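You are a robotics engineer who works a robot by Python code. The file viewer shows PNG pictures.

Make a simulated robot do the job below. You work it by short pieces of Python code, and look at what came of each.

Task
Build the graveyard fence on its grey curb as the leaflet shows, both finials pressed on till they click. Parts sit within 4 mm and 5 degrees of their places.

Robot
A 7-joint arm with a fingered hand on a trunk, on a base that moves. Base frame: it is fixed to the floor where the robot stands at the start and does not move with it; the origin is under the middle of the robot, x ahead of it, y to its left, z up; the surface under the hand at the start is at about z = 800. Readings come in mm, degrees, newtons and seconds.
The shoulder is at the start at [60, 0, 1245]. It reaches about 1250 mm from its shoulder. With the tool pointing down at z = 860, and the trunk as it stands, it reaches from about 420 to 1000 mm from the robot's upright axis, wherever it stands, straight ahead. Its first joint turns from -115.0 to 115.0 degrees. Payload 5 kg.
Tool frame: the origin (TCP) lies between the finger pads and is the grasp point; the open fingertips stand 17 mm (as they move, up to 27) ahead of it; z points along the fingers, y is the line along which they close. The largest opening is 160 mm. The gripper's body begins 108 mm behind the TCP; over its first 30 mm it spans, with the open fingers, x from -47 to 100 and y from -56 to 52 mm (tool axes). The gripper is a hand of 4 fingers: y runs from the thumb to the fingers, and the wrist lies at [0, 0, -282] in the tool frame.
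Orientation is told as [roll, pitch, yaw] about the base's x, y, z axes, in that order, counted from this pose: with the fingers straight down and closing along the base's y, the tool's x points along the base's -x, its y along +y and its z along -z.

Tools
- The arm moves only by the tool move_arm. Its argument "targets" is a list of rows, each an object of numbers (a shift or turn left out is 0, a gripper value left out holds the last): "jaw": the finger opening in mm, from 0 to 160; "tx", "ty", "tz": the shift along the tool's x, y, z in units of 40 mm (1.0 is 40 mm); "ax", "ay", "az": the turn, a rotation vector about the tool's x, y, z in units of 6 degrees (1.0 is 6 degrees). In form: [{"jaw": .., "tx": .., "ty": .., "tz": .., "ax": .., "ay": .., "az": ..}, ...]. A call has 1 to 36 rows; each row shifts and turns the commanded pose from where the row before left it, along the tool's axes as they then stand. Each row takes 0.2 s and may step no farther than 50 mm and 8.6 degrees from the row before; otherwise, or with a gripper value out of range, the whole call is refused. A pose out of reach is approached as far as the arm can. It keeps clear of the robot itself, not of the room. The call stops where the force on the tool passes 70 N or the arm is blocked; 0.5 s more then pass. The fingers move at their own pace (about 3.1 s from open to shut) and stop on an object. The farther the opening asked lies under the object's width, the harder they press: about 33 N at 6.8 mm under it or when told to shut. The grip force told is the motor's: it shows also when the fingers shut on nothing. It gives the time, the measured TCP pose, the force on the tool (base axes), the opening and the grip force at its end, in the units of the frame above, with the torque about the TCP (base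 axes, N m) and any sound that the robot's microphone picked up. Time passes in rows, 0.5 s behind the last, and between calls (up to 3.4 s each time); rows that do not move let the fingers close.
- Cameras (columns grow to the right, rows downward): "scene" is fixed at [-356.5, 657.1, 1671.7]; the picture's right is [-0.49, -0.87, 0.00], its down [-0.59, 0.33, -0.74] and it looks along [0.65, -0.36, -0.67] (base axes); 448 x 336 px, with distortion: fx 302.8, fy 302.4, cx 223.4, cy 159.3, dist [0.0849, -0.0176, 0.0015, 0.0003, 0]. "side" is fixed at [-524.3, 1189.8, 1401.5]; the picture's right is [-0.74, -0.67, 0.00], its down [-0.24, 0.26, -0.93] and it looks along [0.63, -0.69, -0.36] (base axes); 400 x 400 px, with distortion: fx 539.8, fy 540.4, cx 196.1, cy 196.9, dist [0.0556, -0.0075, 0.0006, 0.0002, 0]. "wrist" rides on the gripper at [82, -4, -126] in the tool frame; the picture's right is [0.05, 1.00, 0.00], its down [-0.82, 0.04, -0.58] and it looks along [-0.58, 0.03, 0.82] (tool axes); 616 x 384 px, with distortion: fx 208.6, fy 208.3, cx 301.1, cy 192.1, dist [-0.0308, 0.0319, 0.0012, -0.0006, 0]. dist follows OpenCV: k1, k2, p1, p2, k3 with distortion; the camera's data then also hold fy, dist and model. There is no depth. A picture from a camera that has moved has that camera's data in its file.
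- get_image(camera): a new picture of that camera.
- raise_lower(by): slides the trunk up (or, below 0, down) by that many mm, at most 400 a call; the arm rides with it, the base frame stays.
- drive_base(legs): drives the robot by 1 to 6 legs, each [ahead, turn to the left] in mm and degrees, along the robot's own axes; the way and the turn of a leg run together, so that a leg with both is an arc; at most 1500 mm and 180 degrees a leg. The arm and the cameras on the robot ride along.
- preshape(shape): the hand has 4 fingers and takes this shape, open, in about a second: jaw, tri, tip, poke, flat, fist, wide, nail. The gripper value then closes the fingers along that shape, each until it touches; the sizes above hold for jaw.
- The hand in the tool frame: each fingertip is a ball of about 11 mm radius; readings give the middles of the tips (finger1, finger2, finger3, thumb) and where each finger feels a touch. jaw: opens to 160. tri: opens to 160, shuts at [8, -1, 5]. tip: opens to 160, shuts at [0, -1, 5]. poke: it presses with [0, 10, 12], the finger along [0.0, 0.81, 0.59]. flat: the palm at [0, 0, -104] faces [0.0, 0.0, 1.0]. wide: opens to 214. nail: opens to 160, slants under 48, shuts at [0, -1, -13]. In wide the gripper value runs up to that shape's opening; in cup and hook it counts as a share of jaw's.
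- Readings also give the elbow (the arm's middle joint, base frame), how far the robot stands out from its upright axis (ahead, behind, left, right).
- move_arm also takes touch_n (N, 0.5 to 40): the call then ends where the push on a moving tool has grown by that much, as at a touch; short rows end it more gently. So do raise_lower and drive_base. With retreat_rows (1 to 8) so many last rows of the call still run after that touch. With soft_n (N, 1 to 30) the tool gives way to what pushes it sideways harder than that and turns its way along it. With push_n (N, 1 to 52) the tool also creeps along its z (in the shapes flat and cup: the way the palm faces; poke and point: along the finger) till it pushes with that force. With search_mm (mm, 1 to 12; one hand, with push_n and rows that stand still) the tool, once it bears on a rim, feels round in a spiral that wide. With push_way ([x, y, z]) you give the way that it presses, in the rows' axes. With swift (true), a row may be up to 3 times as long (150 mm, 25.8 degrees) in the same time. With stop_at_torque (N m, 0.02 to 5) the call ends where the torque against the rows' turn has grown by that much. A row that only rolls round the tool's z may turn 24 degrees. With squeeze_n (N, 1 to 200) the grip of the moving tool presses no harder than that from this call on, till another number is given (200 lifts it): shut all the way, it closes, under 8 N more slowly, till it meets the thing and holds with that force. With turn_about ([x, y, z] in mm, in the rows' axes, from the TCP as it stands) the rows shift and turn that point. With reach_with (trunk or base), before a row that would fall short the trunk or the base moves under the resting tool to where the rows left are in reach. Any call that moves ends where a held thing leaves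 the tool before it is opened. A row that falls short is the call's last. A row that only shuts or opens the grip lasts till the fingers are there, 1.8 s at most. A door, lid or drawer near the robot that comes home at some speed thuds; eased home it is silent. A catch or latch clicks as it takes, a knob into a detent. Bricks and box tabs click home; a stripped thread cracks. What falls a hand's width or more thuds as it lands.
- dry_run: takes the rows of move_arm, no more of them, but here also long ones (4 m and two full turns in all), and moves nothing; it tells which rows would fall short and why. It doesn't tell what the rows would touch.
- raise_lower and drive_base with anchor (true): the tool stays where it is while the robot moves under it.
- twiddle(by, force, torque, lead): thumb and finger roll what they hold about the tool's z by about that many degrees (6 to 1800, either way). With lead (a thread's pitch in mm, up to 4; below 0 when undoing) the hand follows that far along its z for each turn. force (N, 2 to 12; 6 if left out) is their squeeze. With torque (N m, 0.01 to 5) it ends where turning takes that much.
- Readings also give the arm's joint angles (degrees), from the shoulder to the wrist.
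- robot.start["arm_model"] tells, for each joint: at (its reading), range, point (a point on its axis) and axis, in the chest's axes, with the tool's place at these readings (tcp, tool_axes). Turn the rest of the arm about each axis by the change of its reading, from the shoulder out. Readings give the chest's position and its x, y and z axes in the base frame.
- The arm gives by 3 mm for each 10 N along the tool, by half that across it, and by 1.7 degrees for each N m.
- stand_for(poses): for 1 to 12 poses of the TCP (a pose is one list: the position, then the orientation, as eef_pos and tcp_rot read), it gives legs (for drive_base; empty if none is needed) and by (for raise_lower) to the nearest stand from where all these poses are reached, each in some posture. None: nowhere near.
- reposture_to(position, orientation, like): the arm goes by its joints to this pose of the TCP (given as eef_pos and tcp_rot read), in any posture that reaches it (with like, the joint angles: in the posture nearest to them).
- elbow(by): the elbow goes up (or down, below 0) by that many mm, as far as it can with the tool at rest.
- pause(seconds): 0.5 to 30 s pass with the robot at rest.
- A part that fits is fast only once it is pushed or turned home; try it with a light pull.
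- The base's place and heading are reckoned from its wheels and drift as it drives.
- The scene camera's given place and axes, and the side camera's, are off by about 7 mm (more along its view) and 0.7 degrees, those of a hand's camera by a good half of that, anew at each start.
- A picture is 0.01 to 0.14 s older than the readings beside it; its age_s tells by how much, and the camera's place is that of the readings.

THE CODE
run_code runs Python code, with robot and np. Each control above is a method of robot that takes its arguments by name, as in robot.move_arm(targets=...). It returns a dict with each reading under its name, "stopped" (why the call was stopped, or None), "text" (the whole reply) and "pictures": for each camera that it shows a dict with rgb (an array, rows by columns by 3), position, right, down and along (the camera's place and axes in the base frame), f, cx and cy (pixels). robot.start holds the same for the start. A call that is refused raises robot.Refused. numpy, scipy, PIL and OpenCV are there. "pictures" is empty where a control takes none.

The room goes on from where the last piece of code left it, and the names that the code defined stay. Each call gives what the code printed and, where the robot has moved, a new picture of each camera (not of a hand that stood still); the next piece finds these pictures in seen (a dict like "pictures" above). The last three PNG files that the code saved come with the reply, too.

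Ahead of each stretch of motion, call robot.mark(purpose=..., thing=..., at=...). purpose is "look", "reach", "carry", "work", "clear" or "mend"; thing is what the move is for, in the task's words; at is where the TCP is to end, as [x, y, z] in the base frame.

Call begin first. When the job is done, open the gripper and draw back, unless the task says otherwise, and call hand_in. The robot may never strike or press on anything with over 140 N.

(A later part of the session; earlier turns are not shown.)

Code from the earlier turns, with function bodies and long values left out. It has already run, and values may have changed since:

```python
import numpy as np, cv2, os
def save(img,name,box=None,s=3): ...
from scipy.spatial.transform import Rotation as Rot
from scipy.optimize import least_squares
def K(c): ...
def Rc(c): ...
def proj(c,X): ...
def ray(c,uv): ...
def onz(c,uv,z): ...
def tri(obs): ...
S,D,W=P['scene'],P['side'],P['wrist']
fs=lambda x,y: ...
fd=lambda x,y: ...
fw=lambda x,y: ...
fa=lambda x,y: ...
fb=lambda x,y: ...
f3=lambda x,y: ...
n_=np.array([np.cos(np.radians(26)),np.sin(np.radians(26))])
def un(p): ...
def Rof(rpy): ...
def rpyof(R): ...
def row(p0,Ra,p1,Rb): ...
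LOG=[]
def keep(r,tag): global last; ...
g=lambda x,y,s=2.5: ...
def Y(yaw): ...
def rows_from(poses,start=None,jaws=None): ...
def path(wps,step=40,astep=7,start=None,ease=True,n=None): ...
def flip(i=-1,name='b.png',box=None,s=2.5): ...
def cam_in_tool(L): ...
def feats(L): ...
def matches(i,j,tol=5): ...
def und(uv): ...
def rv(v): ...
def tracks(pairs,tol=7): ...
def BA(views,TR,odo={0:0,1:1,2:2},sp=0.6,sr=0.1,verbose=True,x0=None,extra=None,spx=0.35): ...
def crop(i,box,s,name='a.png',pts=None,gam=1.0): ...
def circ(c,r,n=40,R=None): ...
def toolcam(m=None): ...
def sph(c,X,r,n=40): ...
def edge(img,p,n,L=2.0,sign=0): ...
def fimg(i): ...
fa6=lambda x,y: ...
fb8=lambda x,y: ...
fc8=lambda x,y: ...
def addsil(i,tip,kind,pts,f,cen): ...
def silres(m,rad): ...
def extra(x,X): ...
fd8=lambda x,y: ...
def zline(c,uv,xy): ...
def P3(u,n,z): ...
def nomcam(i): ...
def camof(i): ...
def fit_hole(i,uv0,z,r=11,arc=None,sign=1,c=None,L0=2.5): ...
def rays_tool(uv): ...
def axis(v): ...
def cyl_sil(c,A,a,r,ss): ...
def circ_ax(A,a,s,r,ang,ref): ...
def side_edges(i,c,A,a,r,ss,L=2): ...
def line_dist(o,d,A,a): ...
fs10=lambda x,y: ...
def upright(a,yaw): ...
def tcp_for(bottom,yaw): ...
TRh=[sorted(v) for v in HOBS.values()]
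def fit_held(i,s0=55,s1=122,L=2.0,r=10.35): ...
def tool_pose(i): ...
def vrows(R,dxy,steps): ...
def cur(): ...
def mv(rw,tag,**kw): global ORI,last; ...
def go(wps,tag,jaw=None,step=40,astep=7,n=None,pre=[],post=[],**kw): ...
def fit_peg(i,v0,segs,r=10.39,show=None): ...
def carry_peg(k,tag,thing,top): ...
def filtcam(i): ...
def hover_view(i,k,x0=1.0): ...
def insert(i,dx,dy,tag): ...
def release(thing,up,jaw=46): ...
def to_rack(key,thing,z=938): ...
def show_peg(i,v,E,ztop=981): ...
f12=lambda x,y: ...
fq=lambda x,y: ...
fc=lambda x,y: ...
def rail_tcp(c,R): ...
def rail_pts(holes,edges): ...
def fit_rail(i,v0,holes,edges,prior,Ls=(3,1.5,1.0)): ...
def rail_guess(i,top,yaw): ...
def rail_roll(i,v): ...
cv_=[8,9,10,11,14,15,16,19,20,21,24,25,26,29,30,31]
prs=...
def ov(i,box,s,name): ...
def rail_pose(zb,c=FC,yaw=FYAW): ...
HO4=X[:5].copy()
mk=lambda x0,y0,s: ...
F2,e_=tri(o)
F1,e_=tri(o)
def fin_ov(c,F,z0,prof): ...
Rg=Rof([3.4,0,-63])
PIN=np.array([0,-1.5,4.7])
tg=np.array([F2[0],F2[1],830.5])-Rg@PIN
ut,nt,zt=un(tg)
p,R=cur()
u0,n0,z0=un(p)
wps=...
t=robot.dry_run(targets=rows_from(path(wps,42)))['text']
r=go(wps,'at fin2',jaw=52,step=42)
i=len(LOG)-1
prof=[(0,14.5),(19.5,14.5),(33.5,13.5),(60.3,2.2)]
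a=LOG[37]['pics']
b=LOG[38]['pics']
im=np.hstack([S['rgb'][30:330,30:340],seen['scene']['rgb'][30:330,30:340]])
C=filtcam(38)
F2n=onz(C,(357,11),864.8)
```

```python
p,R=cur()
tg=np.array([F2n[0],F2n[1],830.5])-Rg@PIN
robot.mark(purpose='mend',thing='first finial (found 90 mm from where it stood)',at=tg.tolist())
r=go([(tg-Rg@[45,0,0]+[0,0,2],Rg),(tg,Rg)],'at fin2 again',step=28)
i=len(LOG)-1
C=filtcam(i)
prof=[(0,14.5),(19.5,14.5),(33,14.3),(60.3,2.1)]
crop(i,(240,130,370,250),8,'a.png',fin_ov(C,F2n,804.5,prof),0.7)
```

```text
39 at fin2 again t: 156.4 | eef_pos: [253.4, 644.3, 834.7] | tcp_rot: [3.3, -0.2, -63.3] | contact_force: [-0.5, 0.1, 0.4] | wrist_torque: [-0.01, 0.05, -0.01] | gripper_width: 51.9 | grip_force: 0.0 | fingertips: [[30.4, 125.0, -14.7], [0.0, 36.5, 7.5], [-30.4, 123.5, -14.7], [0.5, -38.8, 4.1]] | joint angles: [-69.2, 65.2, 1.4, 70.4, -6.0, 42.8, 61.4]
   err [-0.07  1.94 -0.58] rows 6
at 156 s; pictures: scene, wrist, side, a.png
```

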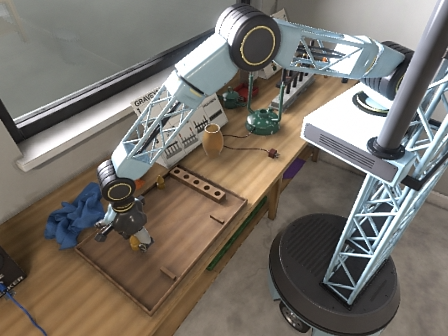

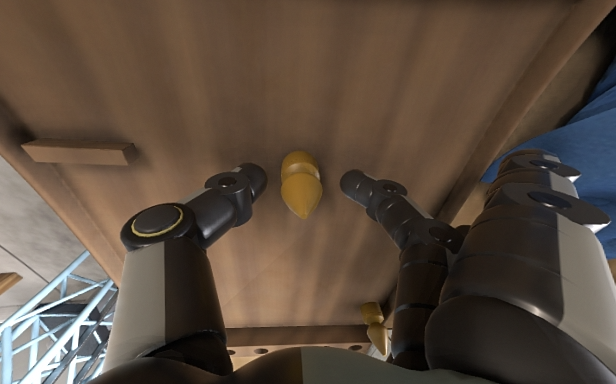

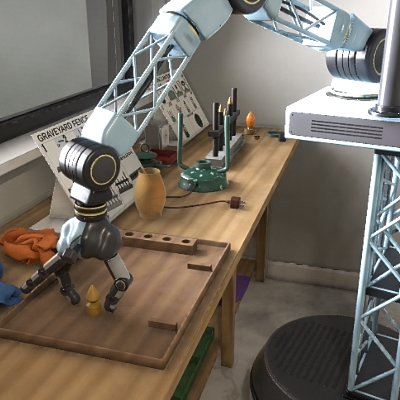

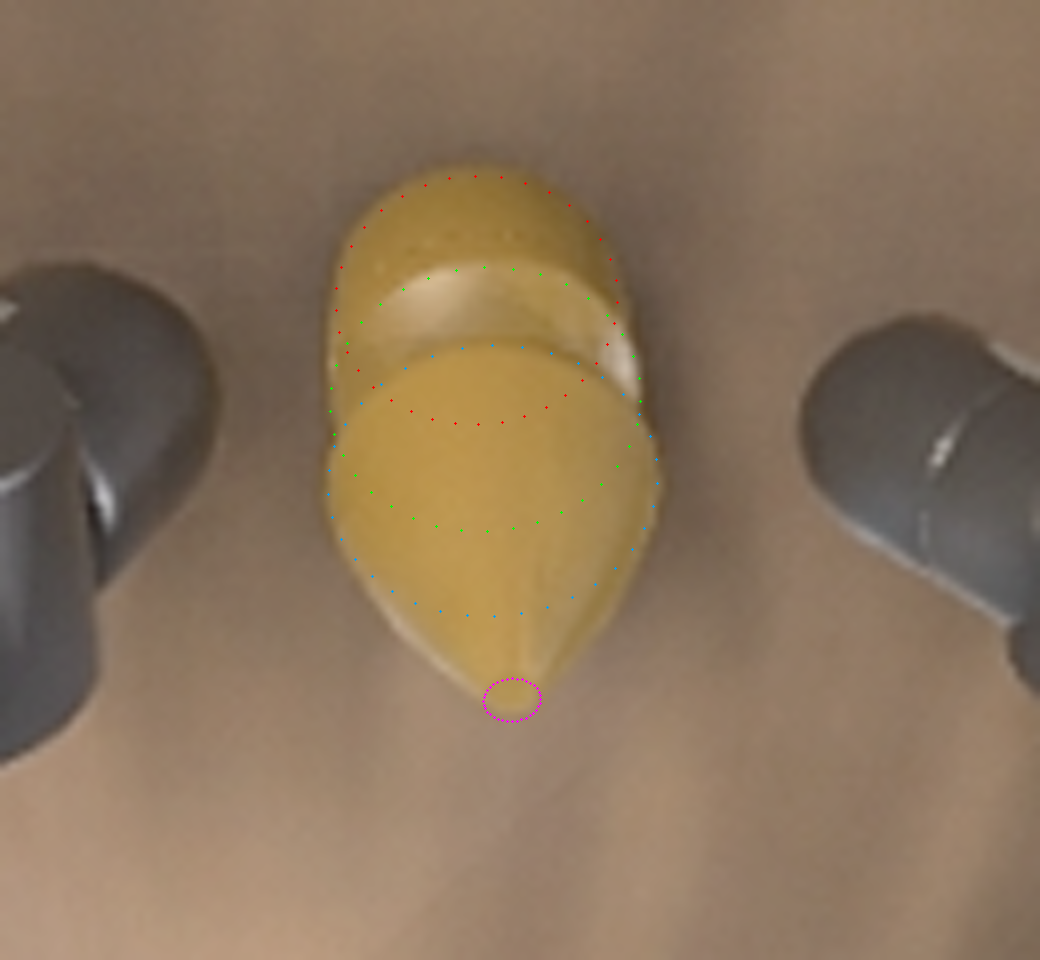

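```python
robot.mark(purpose='reach',thing='first finial',at=tg.tolist())
r=mv([dict(tx=-1.4/40,ty=-0.8/40,jaw=38),dict(jaw=0)],'grip fin2',squeeze_n=28)
i=len(LOG)-1
crop(i,(240,130,370,250),8,'a.png',fin_ov(filtcam(i),F2n,804.5,prof),0.7)
```

```text
40 grip fin2 t: 158.5 | eef_pos: [253.4, 641.7, 835.8] | tcp_rot: [3.4, -0.1, -63.2] | contact_force: [-0.4, -1.0, 3.6] | wrist_torque: [0.02, -0.04, 0.02] | gripper_width: 23.9 | grip_force: 27.1 | fingertips: [[31.0, 110.4, -3.8], [0.1, 18.4, 4.4], [-30.2, 110.1, -2.7], [-0.4, -22.9, 2.2]] | touch: [-, [0.0, 13.0, 6.0], -, [0.1, -15.6, 7.1]] | joint angles: [-69.2, 65.0, 1.3, 70.8, -6.0, 42.6, 61.6]
at 159 s; pictures: scene, wrist, side, a.png
```

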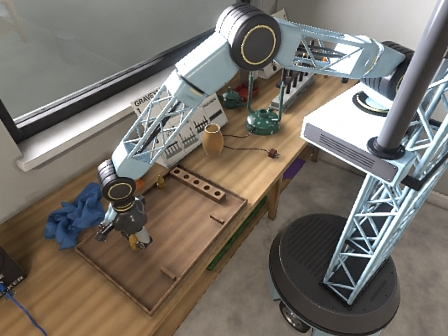

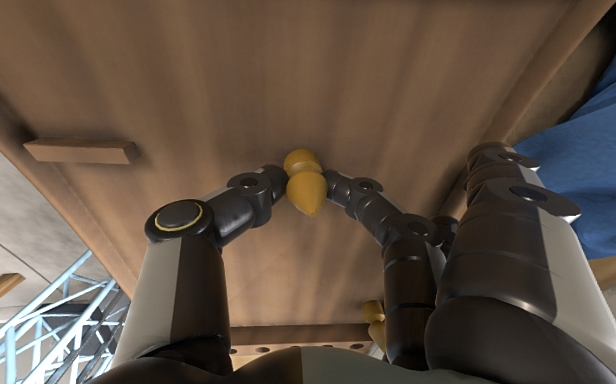

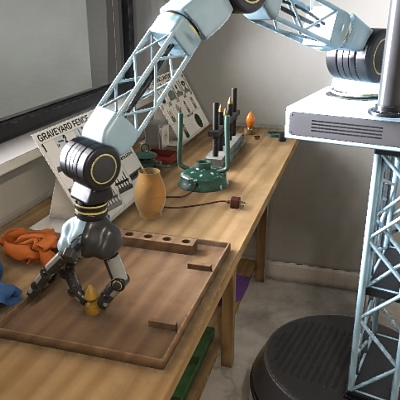

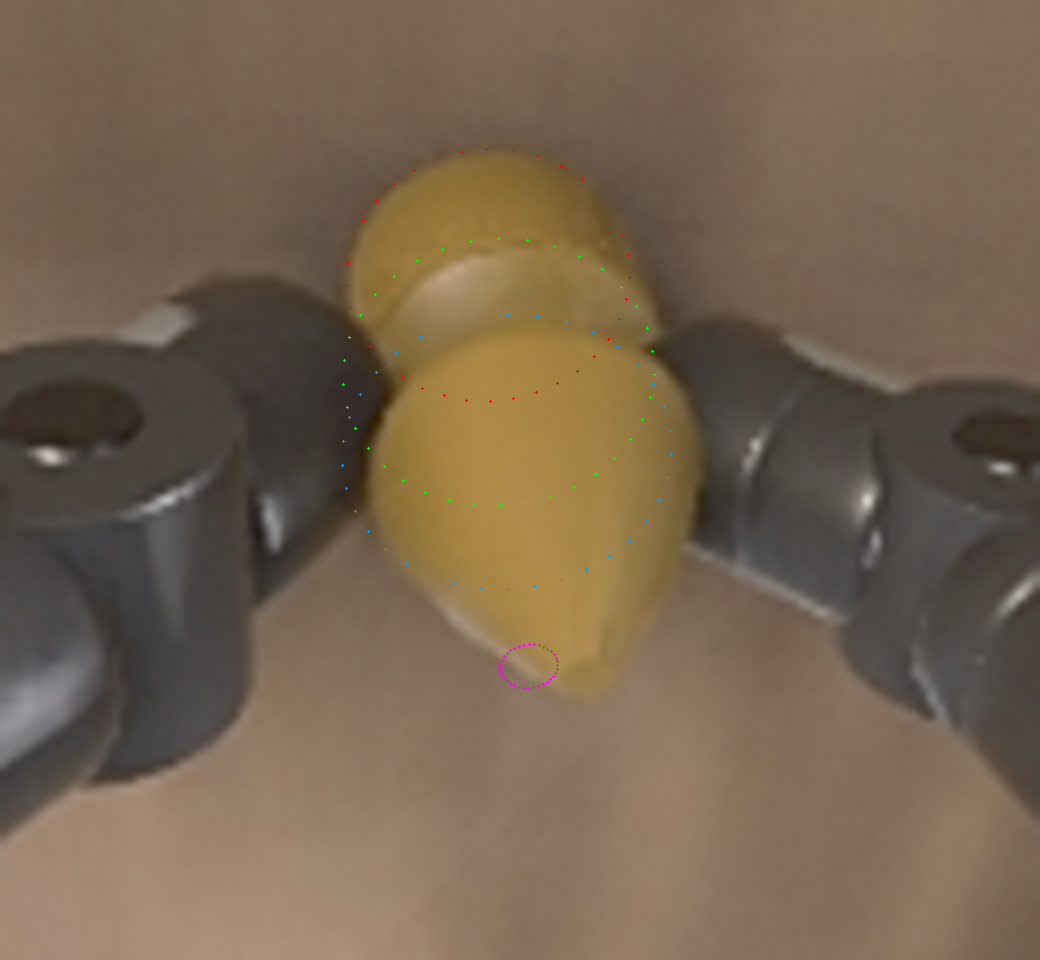

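```python
FP=dict(rb=15.0,hh=33.6,rh=14.4,ht=61.3,rt=2.1)
def fin_axis(v):
    a=np.array([np.tan(np.radians(v[3])),np.tan(np.radians(v[4])),1.]); return np.array(v[:3]),a/np.linalg.norm(a)   # base centre, axis pointing down
def fin_pts(v,fp):
    B,a=fin_axis(v); out=[];cen=[]
    for h,r_,an in [(0,fp['rb'],np.linspace(-75,75,21)),(fp['hh'],fp['rh'],np.linspace(-95,95,25)),(fp['ht'],fp['rt'],np.linspace(110,250,9))]:
        out.append(circ_ax(B,a,-h,r_,an,[1,0,0])); cen+= [B-h*a]*len(an)
    return np.vstack(out),np.array(cen)
def fit_fin(i,v0,prior=(2,4,2,3,6),Ls=(3,2,1.2,1),free=False,name='a.png'):
    tc=toolcam(); im=fimg(i); keys=list(FP); v=np.r_[v0,[FP[k] for k in keys]]; v00=v.copy()
    pr=np.r_[prior,np.array([.5,1,.5,1,.2]) if free else np.full(5,.01)]
    for L in Ls:
        X_,c_=fin_pts(v,dict(zip(keys,v[5:]))); uv=proj(tc,X_); n=uv-proj(tc,c_); n/=np.linalg.norm(n,axis=1)[:,None]
        EE=[edge(im,a,b,L) for a,b in zip(uv,n)]; E=np.array([q[0] for q in EE]); w=np.clip(np.array([q[1] for q in EE])/8,0,1)
        s=least_squares(lambda q:np.r_[((proj(tc,fin_pts(q,dict(zip(keys,q[5:])))[0])-E)*n).sum(1)*w/0.3,(q-v00)/pr],v,loss='cauchy'); v=s.x
    print('finial base, lean x, y',v,'+-',np.sqrt(np.diag(np.linalg.inv(s.jac.T@s.jac)))[:5])
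    crop(i,(265,125,345,235),8,name,[E,proj(tc,fin_pts(v,dict(zip(keys,v[5:])))[0])],0.7)
    return v
R=LOG[39]['Rf']; a0=R.T@[0,0,-1.]
v39=fit_fin(39,np.r_[R.T@(np.r_[F2n[:2],803.7]-LOG[39]['p']),np.degrees(a0[:2])],prior=(.7,2,1,.1,.1),free=True)
FP=dict(zip(FP,v39[5:]))
v40=fit_fin(40,[0,-3.2,31.5,0,-7.5],name='b.png')
```

```text
finial base, lean x, y [-1.61 -3.87 31.14  0.04 -3.36 14.76 34.76 14.39 60.62  2.13] +- [0.48 0.07 0.88 0.1  0.08]
finial base, lean x, y [ 0.09 -2.43 30.78 -0.04 -6.68 14.76 34.75 14.39 60.62  2.13] +- [0.23 0.12 0.6  0.32 0.21]
at 159 s; pictures: a.png, b.png
```

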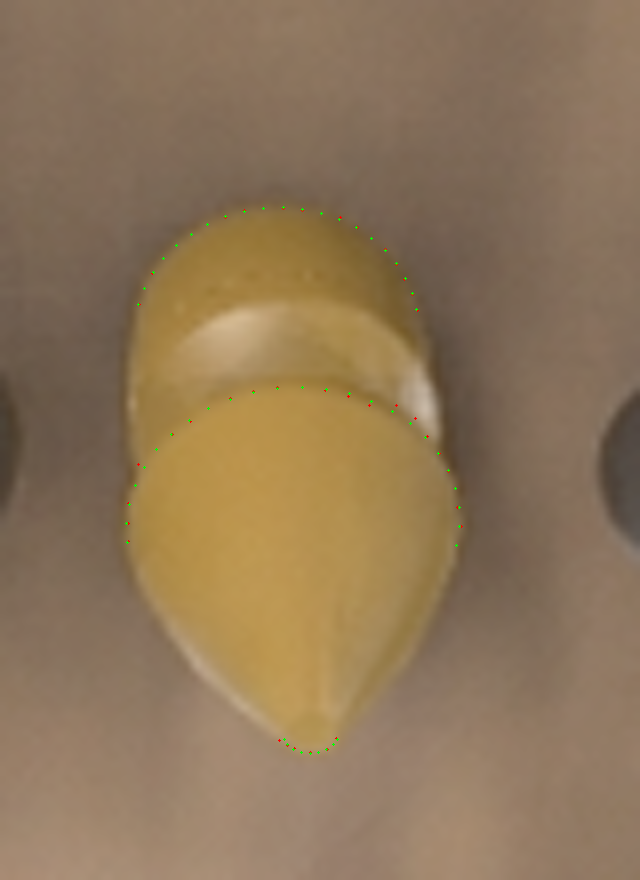

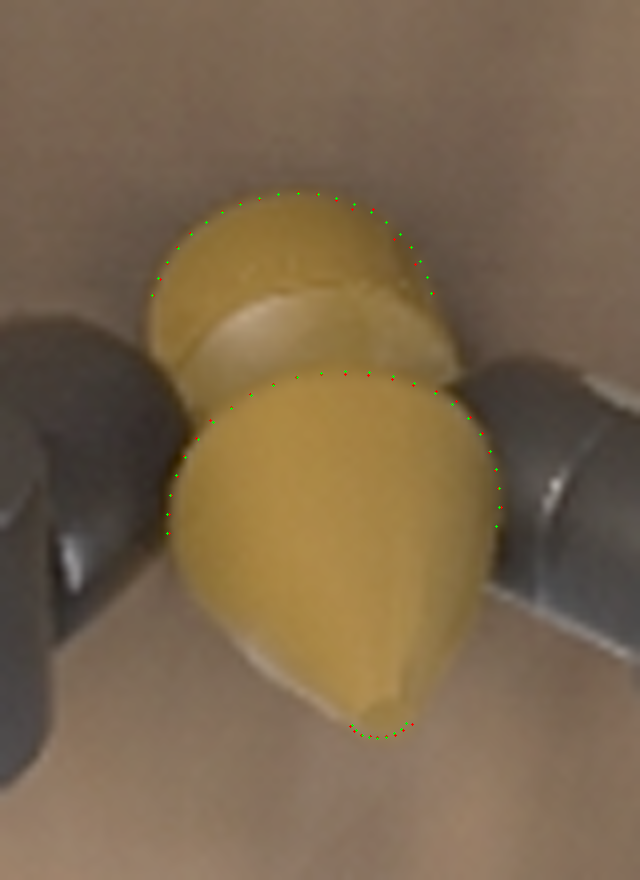

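```python
def fin_tcp(vf,base,yaw=-63):
    B,a=fin_axis(vf); R=upright(a,yaw); return np.array(base,float)-R@B,R
PT={0:np.r_[HO4[0][:2]-0.5*n_,1035.5],4:np.r_[HO4[4][:2]-0.5*n_,1035.5]}
vf=v40[:5]
pt,Rt=fin_tcp(vf,PT[4]+[0,0,13]); ut,nt,zt=un(pt); print(pt,rpyof(Rt))
p,R=cur(); u0,n0,z0=un(p)
robot.mark(purpose='carry',thing='first finial',at=(pt-[0,0,13]).tolist())
wps=[(P3(u0+5,n0,z0+45),R),(P3(-300,n0,985),Rt),(P3(20,512,1090),Rt),(P3(340,528,1132),Rt),(P3(650,nt,1130),Rt),(P3(ut-25,nt,zt+28),Rt),(pt,Rt)]
t=robot.dry_run(targets=rows_from(path(wps,45)))['text']; print(t,len(path(wps,45))); assert t.startswith('every')
r=go(wps,'fin2 hover',step=45)
i=len(LOG)-1
vf=fit_fin(i,vf,prior=(1.5,3,2,3,5),Ls=(4,2,1.2,1))[:5]
crop(i,(255,0,355,240),5,'b.png',None,0.7)
```

```text
[ 868.34 -543.68 1079.36] [  6.68   0.04 -63.  ]
every row is in reach
fingertips at the last pose, as now bent (base frame): [[952.0, -467.0, 1092.0], [884.0, -535.0, 1073.0], [978.0, -521.0, 1091.0], [848.0, -554.0, 1070.0]] 36
41 fin2 hover t: 166.2 | eef_pos: [868.1, -543.8, 1073.9] | tcp_rot: [6.4, 0.3, -63.0] | contact_force: [-0.1, -1.1, -0.4] | wrist_torque: [-0.05, 0.0, -0.04] | gripper_width: 20.9 | grip_force: 28.1 | fingertips: [[29.9, 99.4, 3.8], [0.4, 17.3, 5.4], [-29.6, 94.4, 5.6], [-0.1, -21.3, 2.9]] | touch: [-, [-1.5, 12.5, 5.3], -, [-0.7, -13.5, 3.9]] | joint angles: [35.2, 44.2, -12.3, 80.4, 17.4, 53.9, -66.6]
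   err [-0.24 -0.12 -5.46] rows 36
finial base, lean x, y [ 1.21 -1.34 30.94 -0.68 -3.02 14.76 34.75 14.39 60.62  2.13] +- [0.24 0.1  0.65 0.34 0.15]
at 166 s; pictures: scene, wrist, side, a.png, b.png
```

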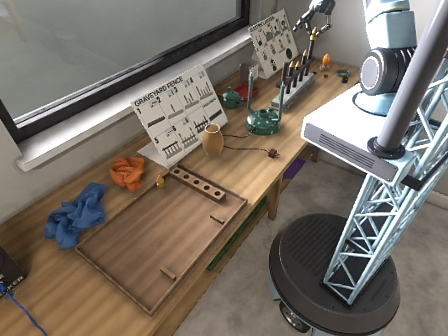

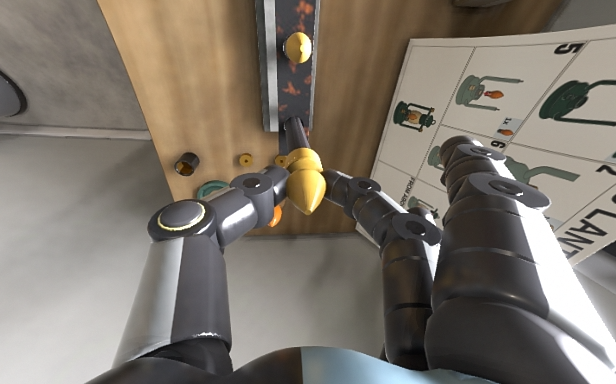

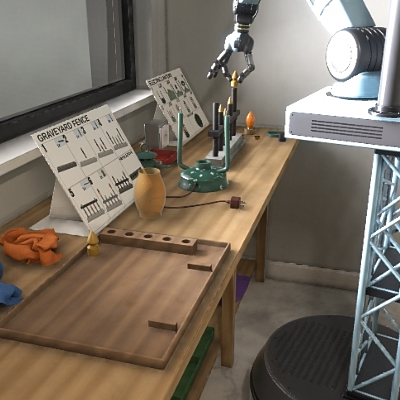

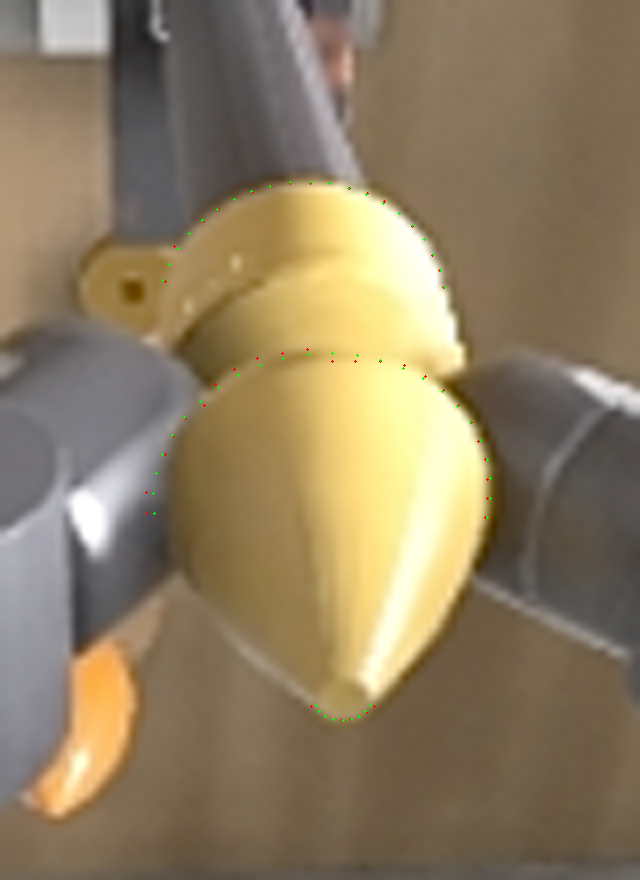

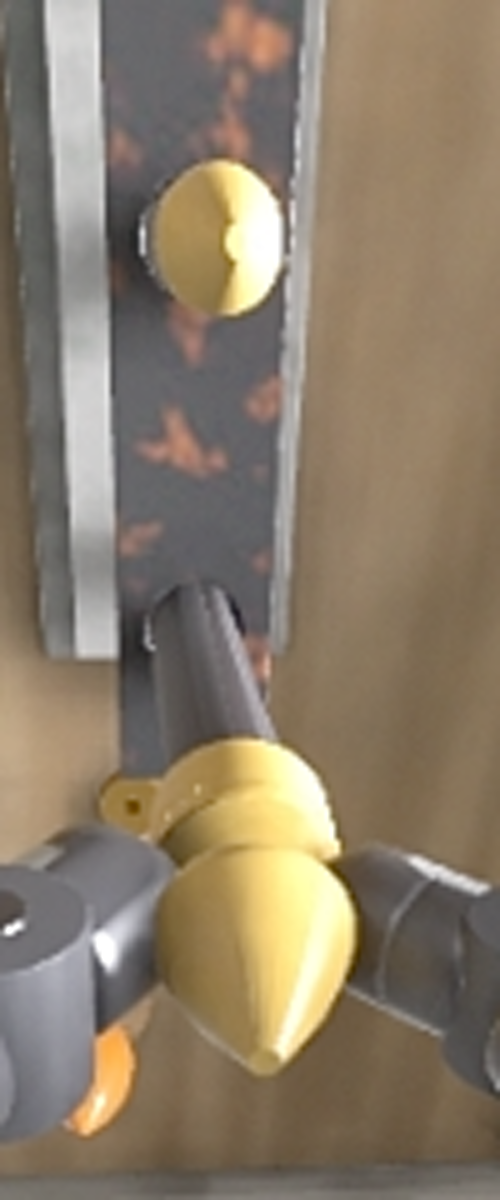

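```python
def fit_fin2(i,v0,xp,arcs=((-70,75),(-60,95)),Ls=(2,1.2,1),name='a.png'):
    tc=toolcam(); im=fimg(i); v=np.array(v0,float); v00=v.copy()
    def pts(v):
        B,a=fin_axis(v); out=[];cen=[]
        for h,r_,an in [(0,FP['rb'],np.linspace(*arcs[0],21)),(FP['hh'],FP['rh'],np.linspace(*arcs[1],25)),(FP['ht'],FP['rt'],np.linspace(110,250,9))]:
            out.append(circ_ax(B,a,-h,r_,an,[1,0,0])); cen+= [B-h*a]*len(an)
        return np.vstack(out),np.array(cen)
    for L in Ls:
        X_,c_=pts(v); uv=proj(tc,X_); n=uv-proj(tc,c_); n/=np.linalg.norm(n,axis=1)[:,None]
        EE=[edge(im,a,b,L) for a,b in zip(uv,n)]; E=np.array([q[0] for q in EE]); w=np.clip(np.array([q[1] for q in EE])/8,0,1)
        def f(q):
            B,a=fin_axis(q)
            return np.r_[((proj(tc,pts(q)[0])-E)*n).sum(1)*w/0.4,(q-v00)/[3,3,3,3,5],((B-27*a)[0]-xp)/0.35]
        v=least_squares(f,v,loss='soft_l1').x
    print('finial base, lean x, y',v); crop(i,(265,125,345,235),8,name,[E,proj(tc,pts(v)[0])],0.7); return v
vf=fit_fin2(41,vf,-0.3)
# camera pose from the surroundings
def pnp(i,refs,views):
    LOG[i]['R']=LOG[i]['Rf']
    T=tracks(prs+[(35,11),(35,16),(35,21),(37,35),(37,16)]+[(i,j) for j in refs],tol=9); print('tracks in view',sum(any(a==i for a,_ in t) for t in T))
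    x,X,e=BA(views+[i],TRh*3+T,extra=extra,sp=0.8,sr=0.08,verbose=False); print(x[:6],x[-6:]); return X[:5]
HO5=pnp(41,[26,16,25,24,37],[1,2]+cv_+[35,37])
p,R=tool_pose(41); print(p,rpyof(R)); B,a=fin_axis(vf)
top=np.r_[HO5[4][:2]-0.5*n_,1035.5]
print('base',p+R@B,'axis',R@a*100,'to post top (tool axes)',Y(-63).T@(top-(p+R@B)))
C=LOG[41]['c']
crop(41,(270,20,330,175),8,'b.png',[np.vstack([proj(C,s_) for s_ in cyl_sil(C,np.r_[top[:2],937],np.array([0,0,1.]),10.4,np.arange(0,96,3))]),proj(C,circ([*top[:2],937],10.4)),np.vstack([proj(C,circ([*(HO5[3][:2]-0.5*n_),z],r_)) for z,r_ in((1015,2.2),(986,10.6))])],0.6)
```

```text
finial base, lean x, y [ 0.97 -1.34 31.63 -0.37 -3.05]
tracks in view 207
[-1.52 -1.08  3.87 -0.18  0.52  0.13] [-1.54 -0.22  0.06  0.07  0.03 -0.12]
[ 866.46 -544.11 1073.96] [  6.69   0.14 -63.01]
base [ 868.08 -542.11 1042.39] axis [  5.84   2.52 -99.8 ] to post top (tool axes) [-1.51  0.51  6.89]
at 166 s; pictures: a.png, b.png
```

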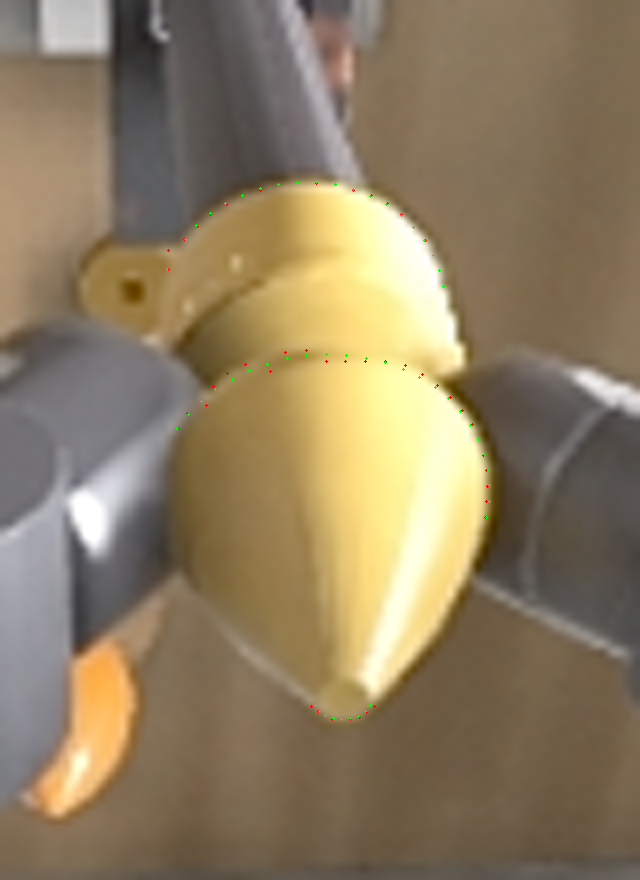

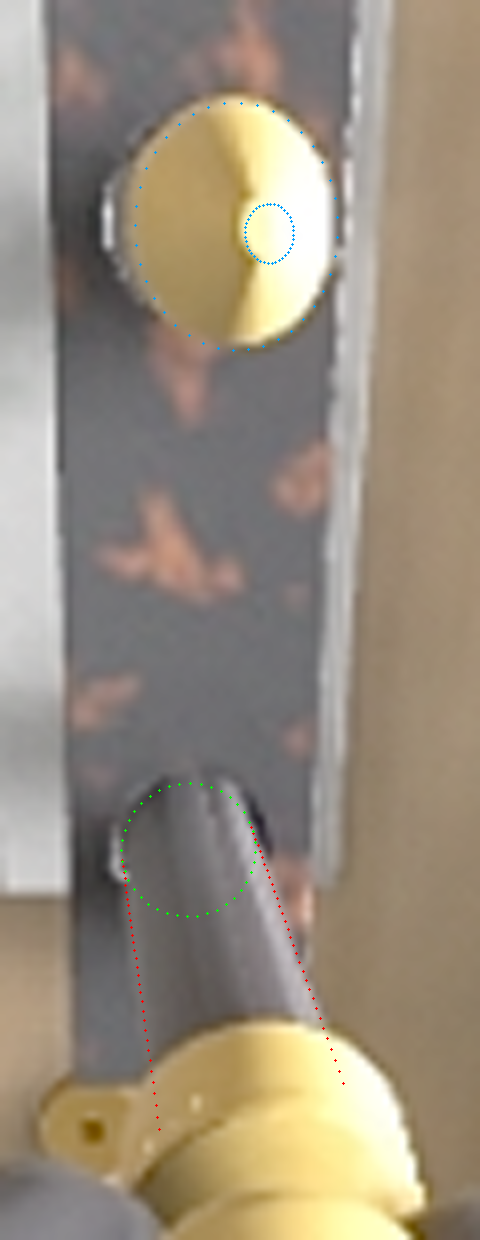

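```python
def seat(p,R,vf,dx,dy,tag,zend=1017):
    B,a=fin_axis(vf); Bw=p+R@B; d=Y(-63)@[dx,dy,0]; B2=Bw+d
    R2=Rot.from_rotvec(np.cross(R@a,[0,0,-1.])).as_matrix()@R
    zs=[Bw[2]-0.5,Bw[2]-1.5]
    while zs[-1]>zend: zs.append(zs[-1]-2)
    poses=[(np.array([B2[0],B2[1],z])-R2@B,R2) for z in zs]
    r=mv(rows_from(poses,(p,R)),tag,touch_n=6)
    print('finial base z',r['eef_pos'][2]+(R2@B)[2]); return r
r=seat(p,R,vf,-1.0,0.2,'fin2 on')
crop(len(LOG)-1,(255,90,355,240),6,'b.png',None,0.7)
```

```text
42 fin2 on t: 169.3 | eef_pos: [870.6, -544.1, 1053.0] | tcp_rot: [3.1, 0.2, -63.1] | contact_force: [0.3, -0.8, 5.6] | wrist_torque: [-0.01, -0.05, 0.0] | gripper_width: 21.0 | grip_force: 28.1 | fingertips: [[29.9, 99.4, 3.8], [0.4, 17.3, 5.4], [-29.6, 94.4, 5.6], [0.4, -21.0, 2.0]] | touch: [-, [-0.1, 12.3, 6.0], -, [0.0, -14.5, 3.7]] | joint angles: [33.6, 46.8, -13.5, 78.4, 15.3, 55.0, -64.2] | heard: snap
finial base z 1021.354730975306
at 169 s; pictures: scene, wrist, side, b.png
```

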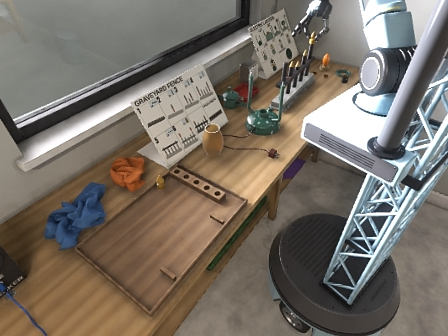

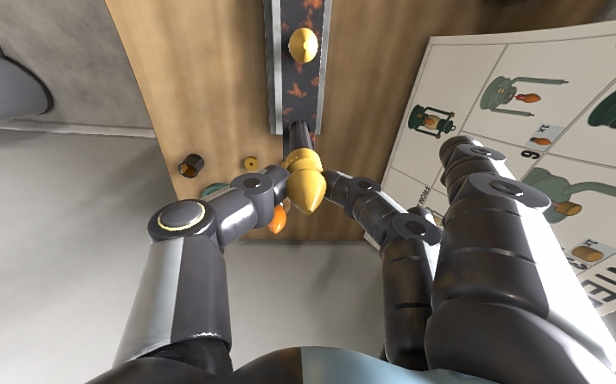

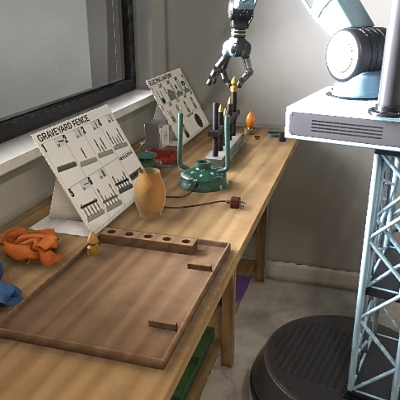

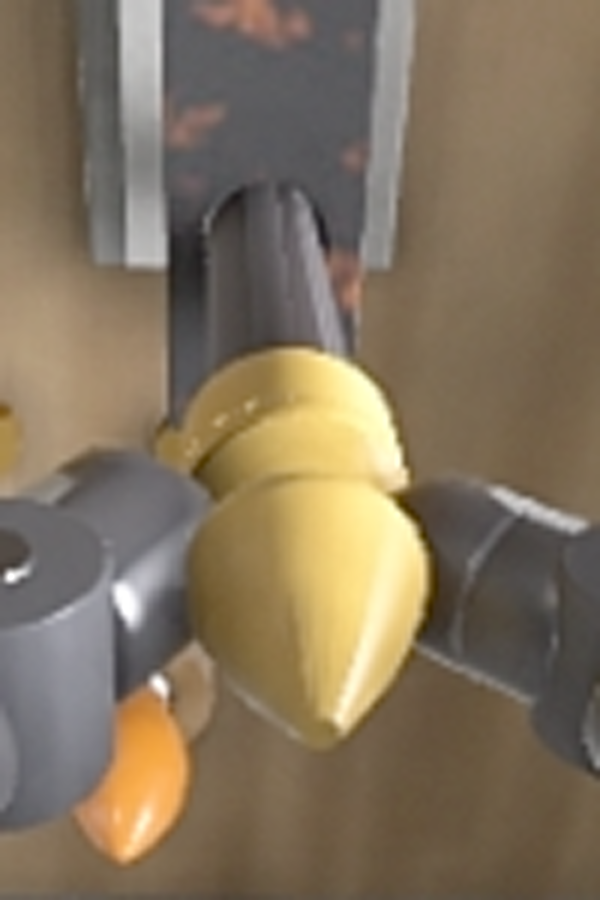

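```python
p,R=cur()
robot.mark(purpose='work',thing='first finial',at=(p-[0,0,1]).tolist())
r=mv(vrows(R,[0,0],[1.5,1.5,0,0]),'fin2 press'); ip=len(LOG)-1
r=mv(vrows(R,[0,0],[-3,-3,-2,-2,0,0]),'fin2 pull'); iq=len(LOG)-1
im=np.hstack([LOG[k]['w']['rgb'][20:220,255:355] for k in (ip,iq)]); save((255*(im/255.)**.7).astype(np.uint8),'a.png',None,5.5)
```

```text
43 fin2 press t: 170.2 | eef_pos: [870.6, -544.2, 1052.8] | tcp_rot: [3.2, 0.2, -63.1] | contact_force: [-0.2, 0.1, 11.2] | mean force: [0.37, 0.01, 10.02] | wrist_torque: [-0.01, 0.0, -0.02] | gripper_width: 21.3 | grip_force: 27.8 | fingertips: [[29.9, 99.4, 3.8], [0.4, 17.3, 5.4], [-29.6, 94.4, 5.6], [0.4, -21.0, 2.0]] | touch: [-, [0.0, 11.4, 6.3], -, [-0.3, -13.7, 3.9]] | joint angles: [33.6, 46.8, -13.4, 78.4, 15.3, 54.8, -64.3]
44 fin2 pull t: 171.7 | eef_pos: [871.5, -544.1, 1056.5] | tcp_rot: [3.1, 0.3, -63.1] | contact_force: [0.5, 0.0, -1.3] | mean force: [0.08, -0.16, -1.01] | wrist_torque: [-0.01, 0.0, -0.03] | gripper_width: 21.2 | grip_force: 27.8 | fingertips: [[29.9, 99.4, 3.8], [0.4, 17.3, 5.4], [-29.6, 94.4, 5.6], [0.4, -21.0, 2.0]] | touch: [-, [-0.9, 11.7, 5.0], -, [-0.6, -14.2, 3.3]] | joint angles: [33.6, 46.6, -13.5, 78.3, 15.2, 55.3, -64.1]
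at 172 s; pictures: scene, wrist, side, a.png
```

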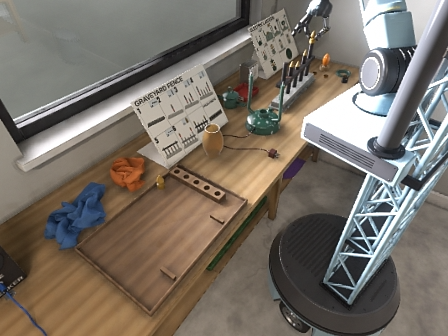

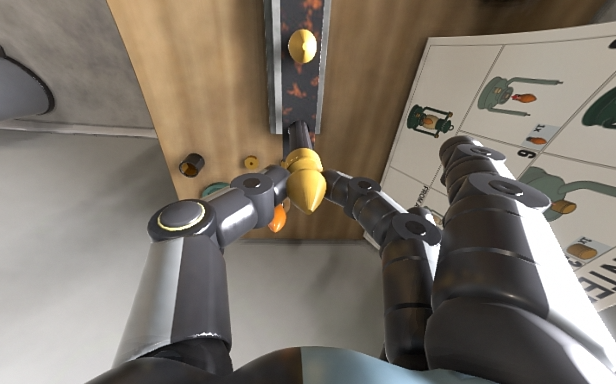

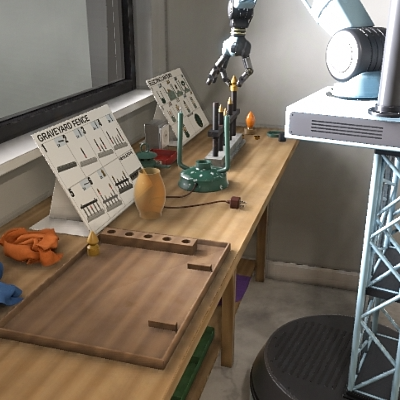

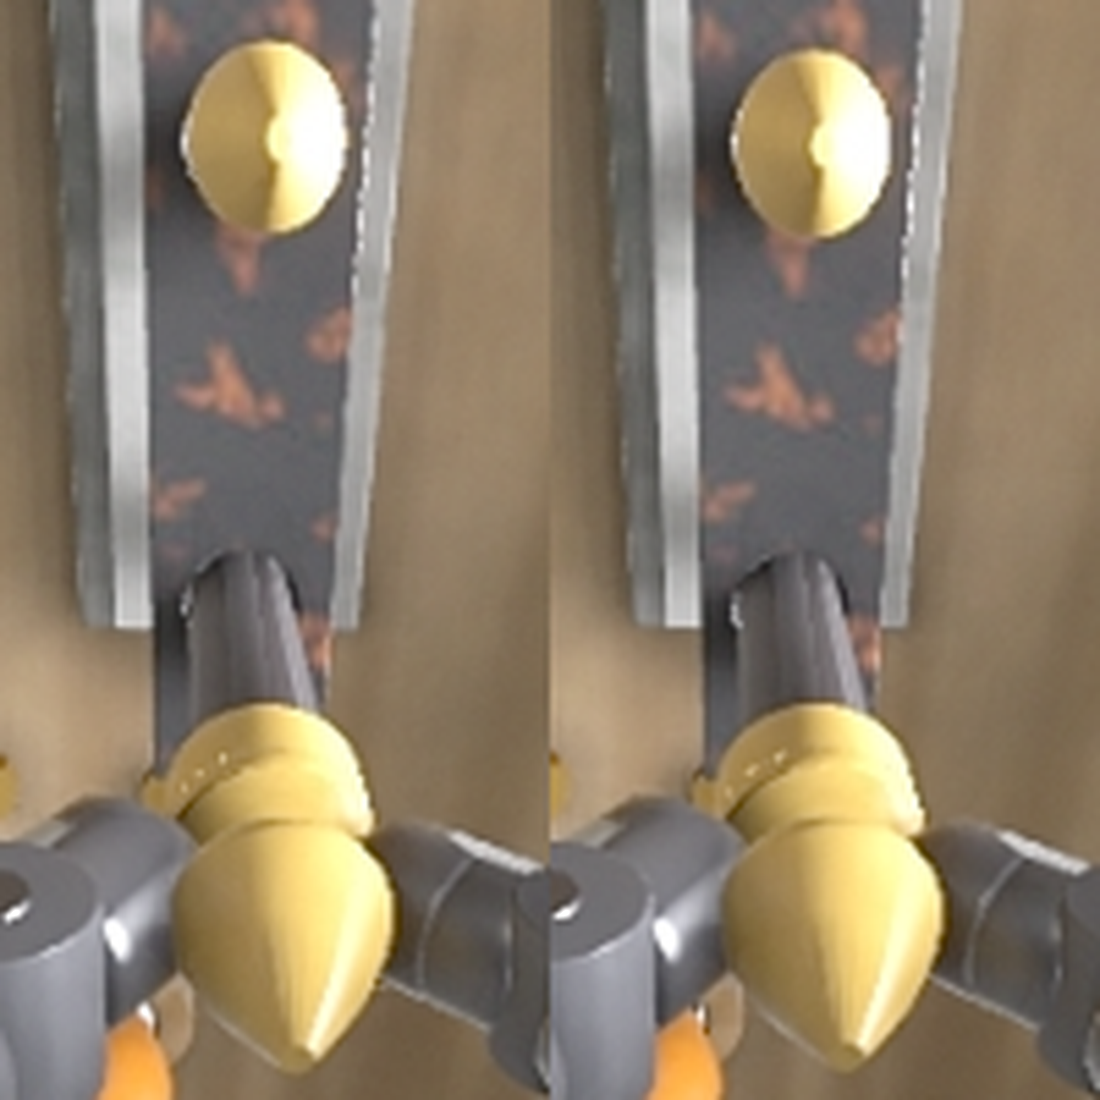

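```python
def flow(i,j,pts,win=11):
    a=cv2.cvtColor(LOG[i]['w']['rgb'],cv2.COLOR_RGB2GRAY); b=cv2.cvtColor(LOG[j]['w']['rgb'],cv2.COLOR_RGB2GRAY)
    p=np.array(pts,np.float32).reshape(-1,1,2); q,st,er=cv2.calcOpticalFlowPyrLK(a,b,p,None,winSize=(win,win),maxLevel=1)
    return q.reshape(-1,2)
def rise(i,j,groups):
    C=filtcam(i); obs=[]
    for nm,z,pts in groups:
        q=flow(i,j,pts); obs.append((nm,np.array([onz(C,p_,z) for p_ in pts]),q))
    def f(w):
        c=dict(C); M=Rc(C)@rv(w[3:6]).T; c.update(position=C['position']+w[:3],right=M[0],down=M[1],along=M[2])
        return np.r_[np.concatenate([(proj(c,X+[0,0,w[6] if nm=='rail' else 0])-q).ravel() for nm,X,q in obs])/0.1,w[3:6]/0.15]
    s=least_squares(f,np.zeros(7),loss='soft_l1'); print('camera moved',s.x[:3],'rail end rose',s.x[6].round(2),'+-',np.sqrt(np.linalg.inv(s.jac.T@s.jac)[6,6]).round(2))
rise(ip,iq,[('rail',937,[(296,90),(303,94),(287,110),(313,80),(298,66),(312,137)]),('curb',838,[(276,134),(319,134)]),('table',805,[(251,163),(191,165),(430,120),(445,122),(415,118),(398,90)][:4]),('tip',1015,[(305,47)])])
```

```text
camera moved [0.15 0.35 4.26] rail end rose 2.17 +- 0.36
at 172 s; pictures: none, as the robot has not moved
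```

```python
p,R=cur()
robot.mark(purpose='work',thing='first finial',at=(p-[0,0,4]).tolist())
r=mv(vrows(R,[0,0],[2,2,1.5,0]),'fin2 set back')
r=release('first finial',58,jaw=46)
Rg1=Rof([3.4,0,26])
tg=np.array([F1[0],F1[1],830.0])-Rg1@PIN; ut,nt,zt=un(tg)
robot.mark(purpose='reach',thing='second finial',at=tg.tolist())
p,R=cur(); u0,n0,z0=un(p)
wps=[(P3(u0-120,n0,1130),Rof([3.4,0,-60])),(P3(363,550,1135),Rof([3.4,0,-30])),(P3(60,590,1085),Rof([3.4,0,8])),(P3(-160,620,975),Rg1),(P3(ut,nt,zt+55),Rg1)]
t=robot.dry_run(targets=rows_from(path(wps,42)+[(tg,Rg1)]))['text']; print(t); assert t.startswith('every')
r=go(wps,'over fin1',step=42)
i=len(LOG)-1
prof=[(0,14.8),(19.5,14.8),(34.7,14.4),(60.6,2.1)]
crop(i,(240,90,370,210),8,'a.png',fin_ov(filtcam(i),F1,803.7,prof),0.7)
```

```text
45 fin2 set back t: 172.5 | eef_pos: [870.4, -543.3, 1052.1] | tcp_rot: [3.1, 0.2, -63.1] | contact_force: [-1.3, -0.2, 4.4] | wrist_torque: [-0.02, -0.04, 0.0] | gripper_width: 21.2 | grip_force: 27.6 | fingertips: [[29.9, 99.4, 3.8], [0.4, 17.3, 5.4], [-29.6, 94.4, 5.6], [0.4, -21.0, 2.0]] | touch: [-, [0.5, 12.5, 5.5], -, [0.3, -14.3, 3.7]] | joint angles: [33.6, 46.7, -13.4, 78.5, 15.2, 54.9, -64.2]
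46 let go t: 175.3 | eef_pos: [871.8, -543.9, 1109.9] | tcp_rot: [3.1, 0.3, -63.1] | contact_force: [-0.6, -0.5, 0.6] | wrist_torque: [0.01, 0.02, 0.02] | gripper_width: 46.1 | grip_force: 0.1 | fingertips: [[30.2, 123.6, -15.1], [-0.1, 33.9, 6.7], [-29.9, 125.2, -15.4], [-0.3, -36.2, 4.3]] | joint angles: [33.5, 43.7, -13.7, 76.6, 14.1, 59.8, -63.1]
   err [ 1.4 -0.6 -0.2] rows 4
every row is in reach
fingertips at the last pose, as now bent (base frame): [[376.0, 585.0, 857.0], [442.0, 519.0, 830.0], [429.0, 612.0, 857.0], [473.0, 456.0, 829.0]]
47 over fin1 t: 182.1 | eef_pos: [457.2, 486.1, 889.3] | tcp_rot: [3.6, 0.1, 26.1] | contact_force: [-1.2, -0.1, -0.2] | wrist_torque: [0.0, 0.02, 0.03] | gripper_width: 46.1 | grip_force: 0.1 | fingertips: [[30.2, 123.6, -15.1], [-0.1, 33.9, 6.7], [-29.9, 125.2, -15.4], [-0.3, -36.2, 4.3]] | joint angles: [-41.7, 52.7, 12.6, 92.1, -12.6, 34.3, -42.3]
   err [-2.67 -1.74 -0.48] rows 31
at 182 s; pictures: scene, wrist, side, a.png
```

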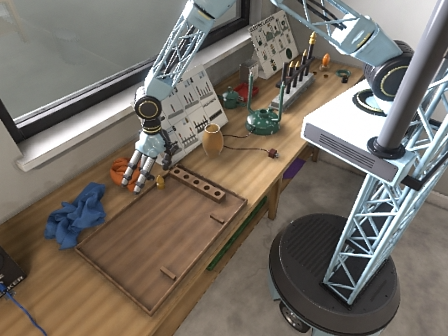

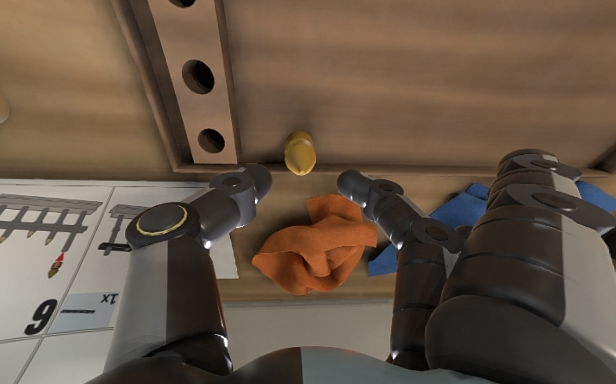

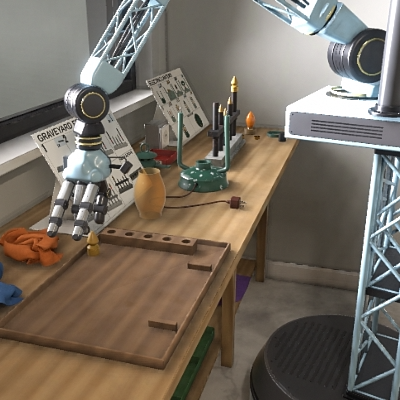

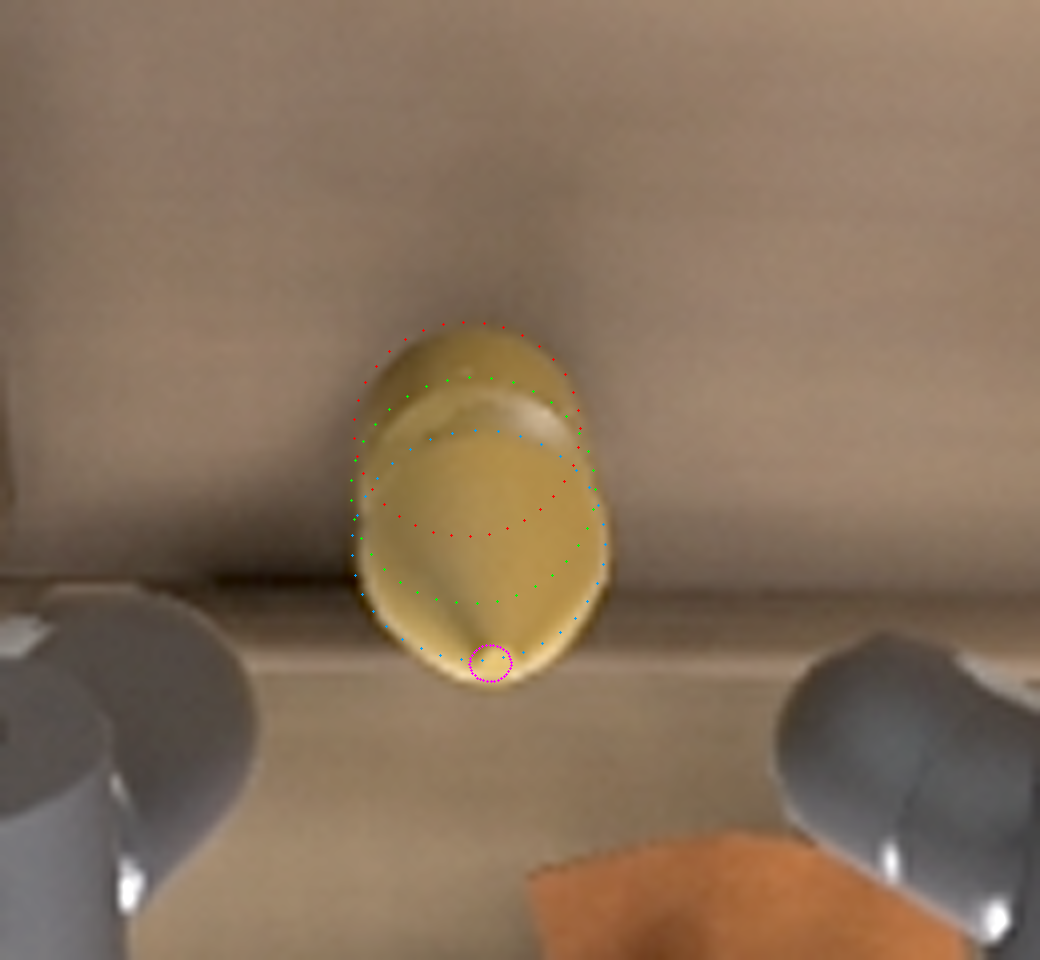

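```python
C=filtcam(47); tc=toolcam()
print('rack edge',un(onz(C,(237,163),830)),un(onz(C,(226,80),830)),'finial',un(F1))
o,d=rays_tool([(228,183),(206,185),(249,181)]); print('thumb hinge',[o+k*(13-o[0])/k[0] for k in d])
p,R=LOG[47]['p'],LOG[47]['Rf']
c=np.array([F1[0],F1[1],830.3])+Y(26)@[-0.4,0.2,0]
tg=c-Rg1@PIN
rw=rows_from([(tg+[0,0,z],Rg1) for z in (48,34,18,6,0)],(p,R)); rw[0]['jaw']=39
r=mv(rw+[dict(tx=0.0),dict(jaw=0)],'grip fin1',squeeze_n=28)
v48=fit_fin(len(LOG)-1,[0,-2.5,31,0,-5],Ls=(4,2,1.2,1))
```

```text
rack edge [-176.88  637.41  830.  ] [-177.45  566.66  830.  ] finial [-235.65  627.18  863.57]
thumb hinge [array([ 13.  , -45.32, -19.69]), array([ 13.  , -57.03, -22.74]), array([ 13.  , -33.7 , -16.55])]
48 grip fin1 t: 184.8 | eef_pos: [459.9, 490.2, 836.0] | tcp_rot: [3.6, 0.1, 26.1] | contact_force: [0.2, -0.1, 2.0] | mean force: [-0.29, 0.22, 0.33] | wrist_torque: [-0.01, 0.02, -0.02] | gripper_width: 22.0 | grip_force: 4.6 | fingertips: [[30.0, 121.8, -12.4], [0.0, 18.3, 6.4], [-30.5, 121.1, -11.6], [0.3, -24.3, 4.3]] | touch: [-, [-0.9, 12.2, 9.6], -, [0.6, -15.3, 10.4]] | joint angles: [-42.1, 57.6, 11.8, 90.2, -13.5, 31.2, -42.0]
finial base, lean x, y [-0.28 -2.1  31.29 -1.11 -3.7  14.76 34.75 14.39 60.62  2.13] +- [0.26 0.09 0.7  0.38 0.13]
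at 185 s; pictures: scene, wrist, side, a.png
```

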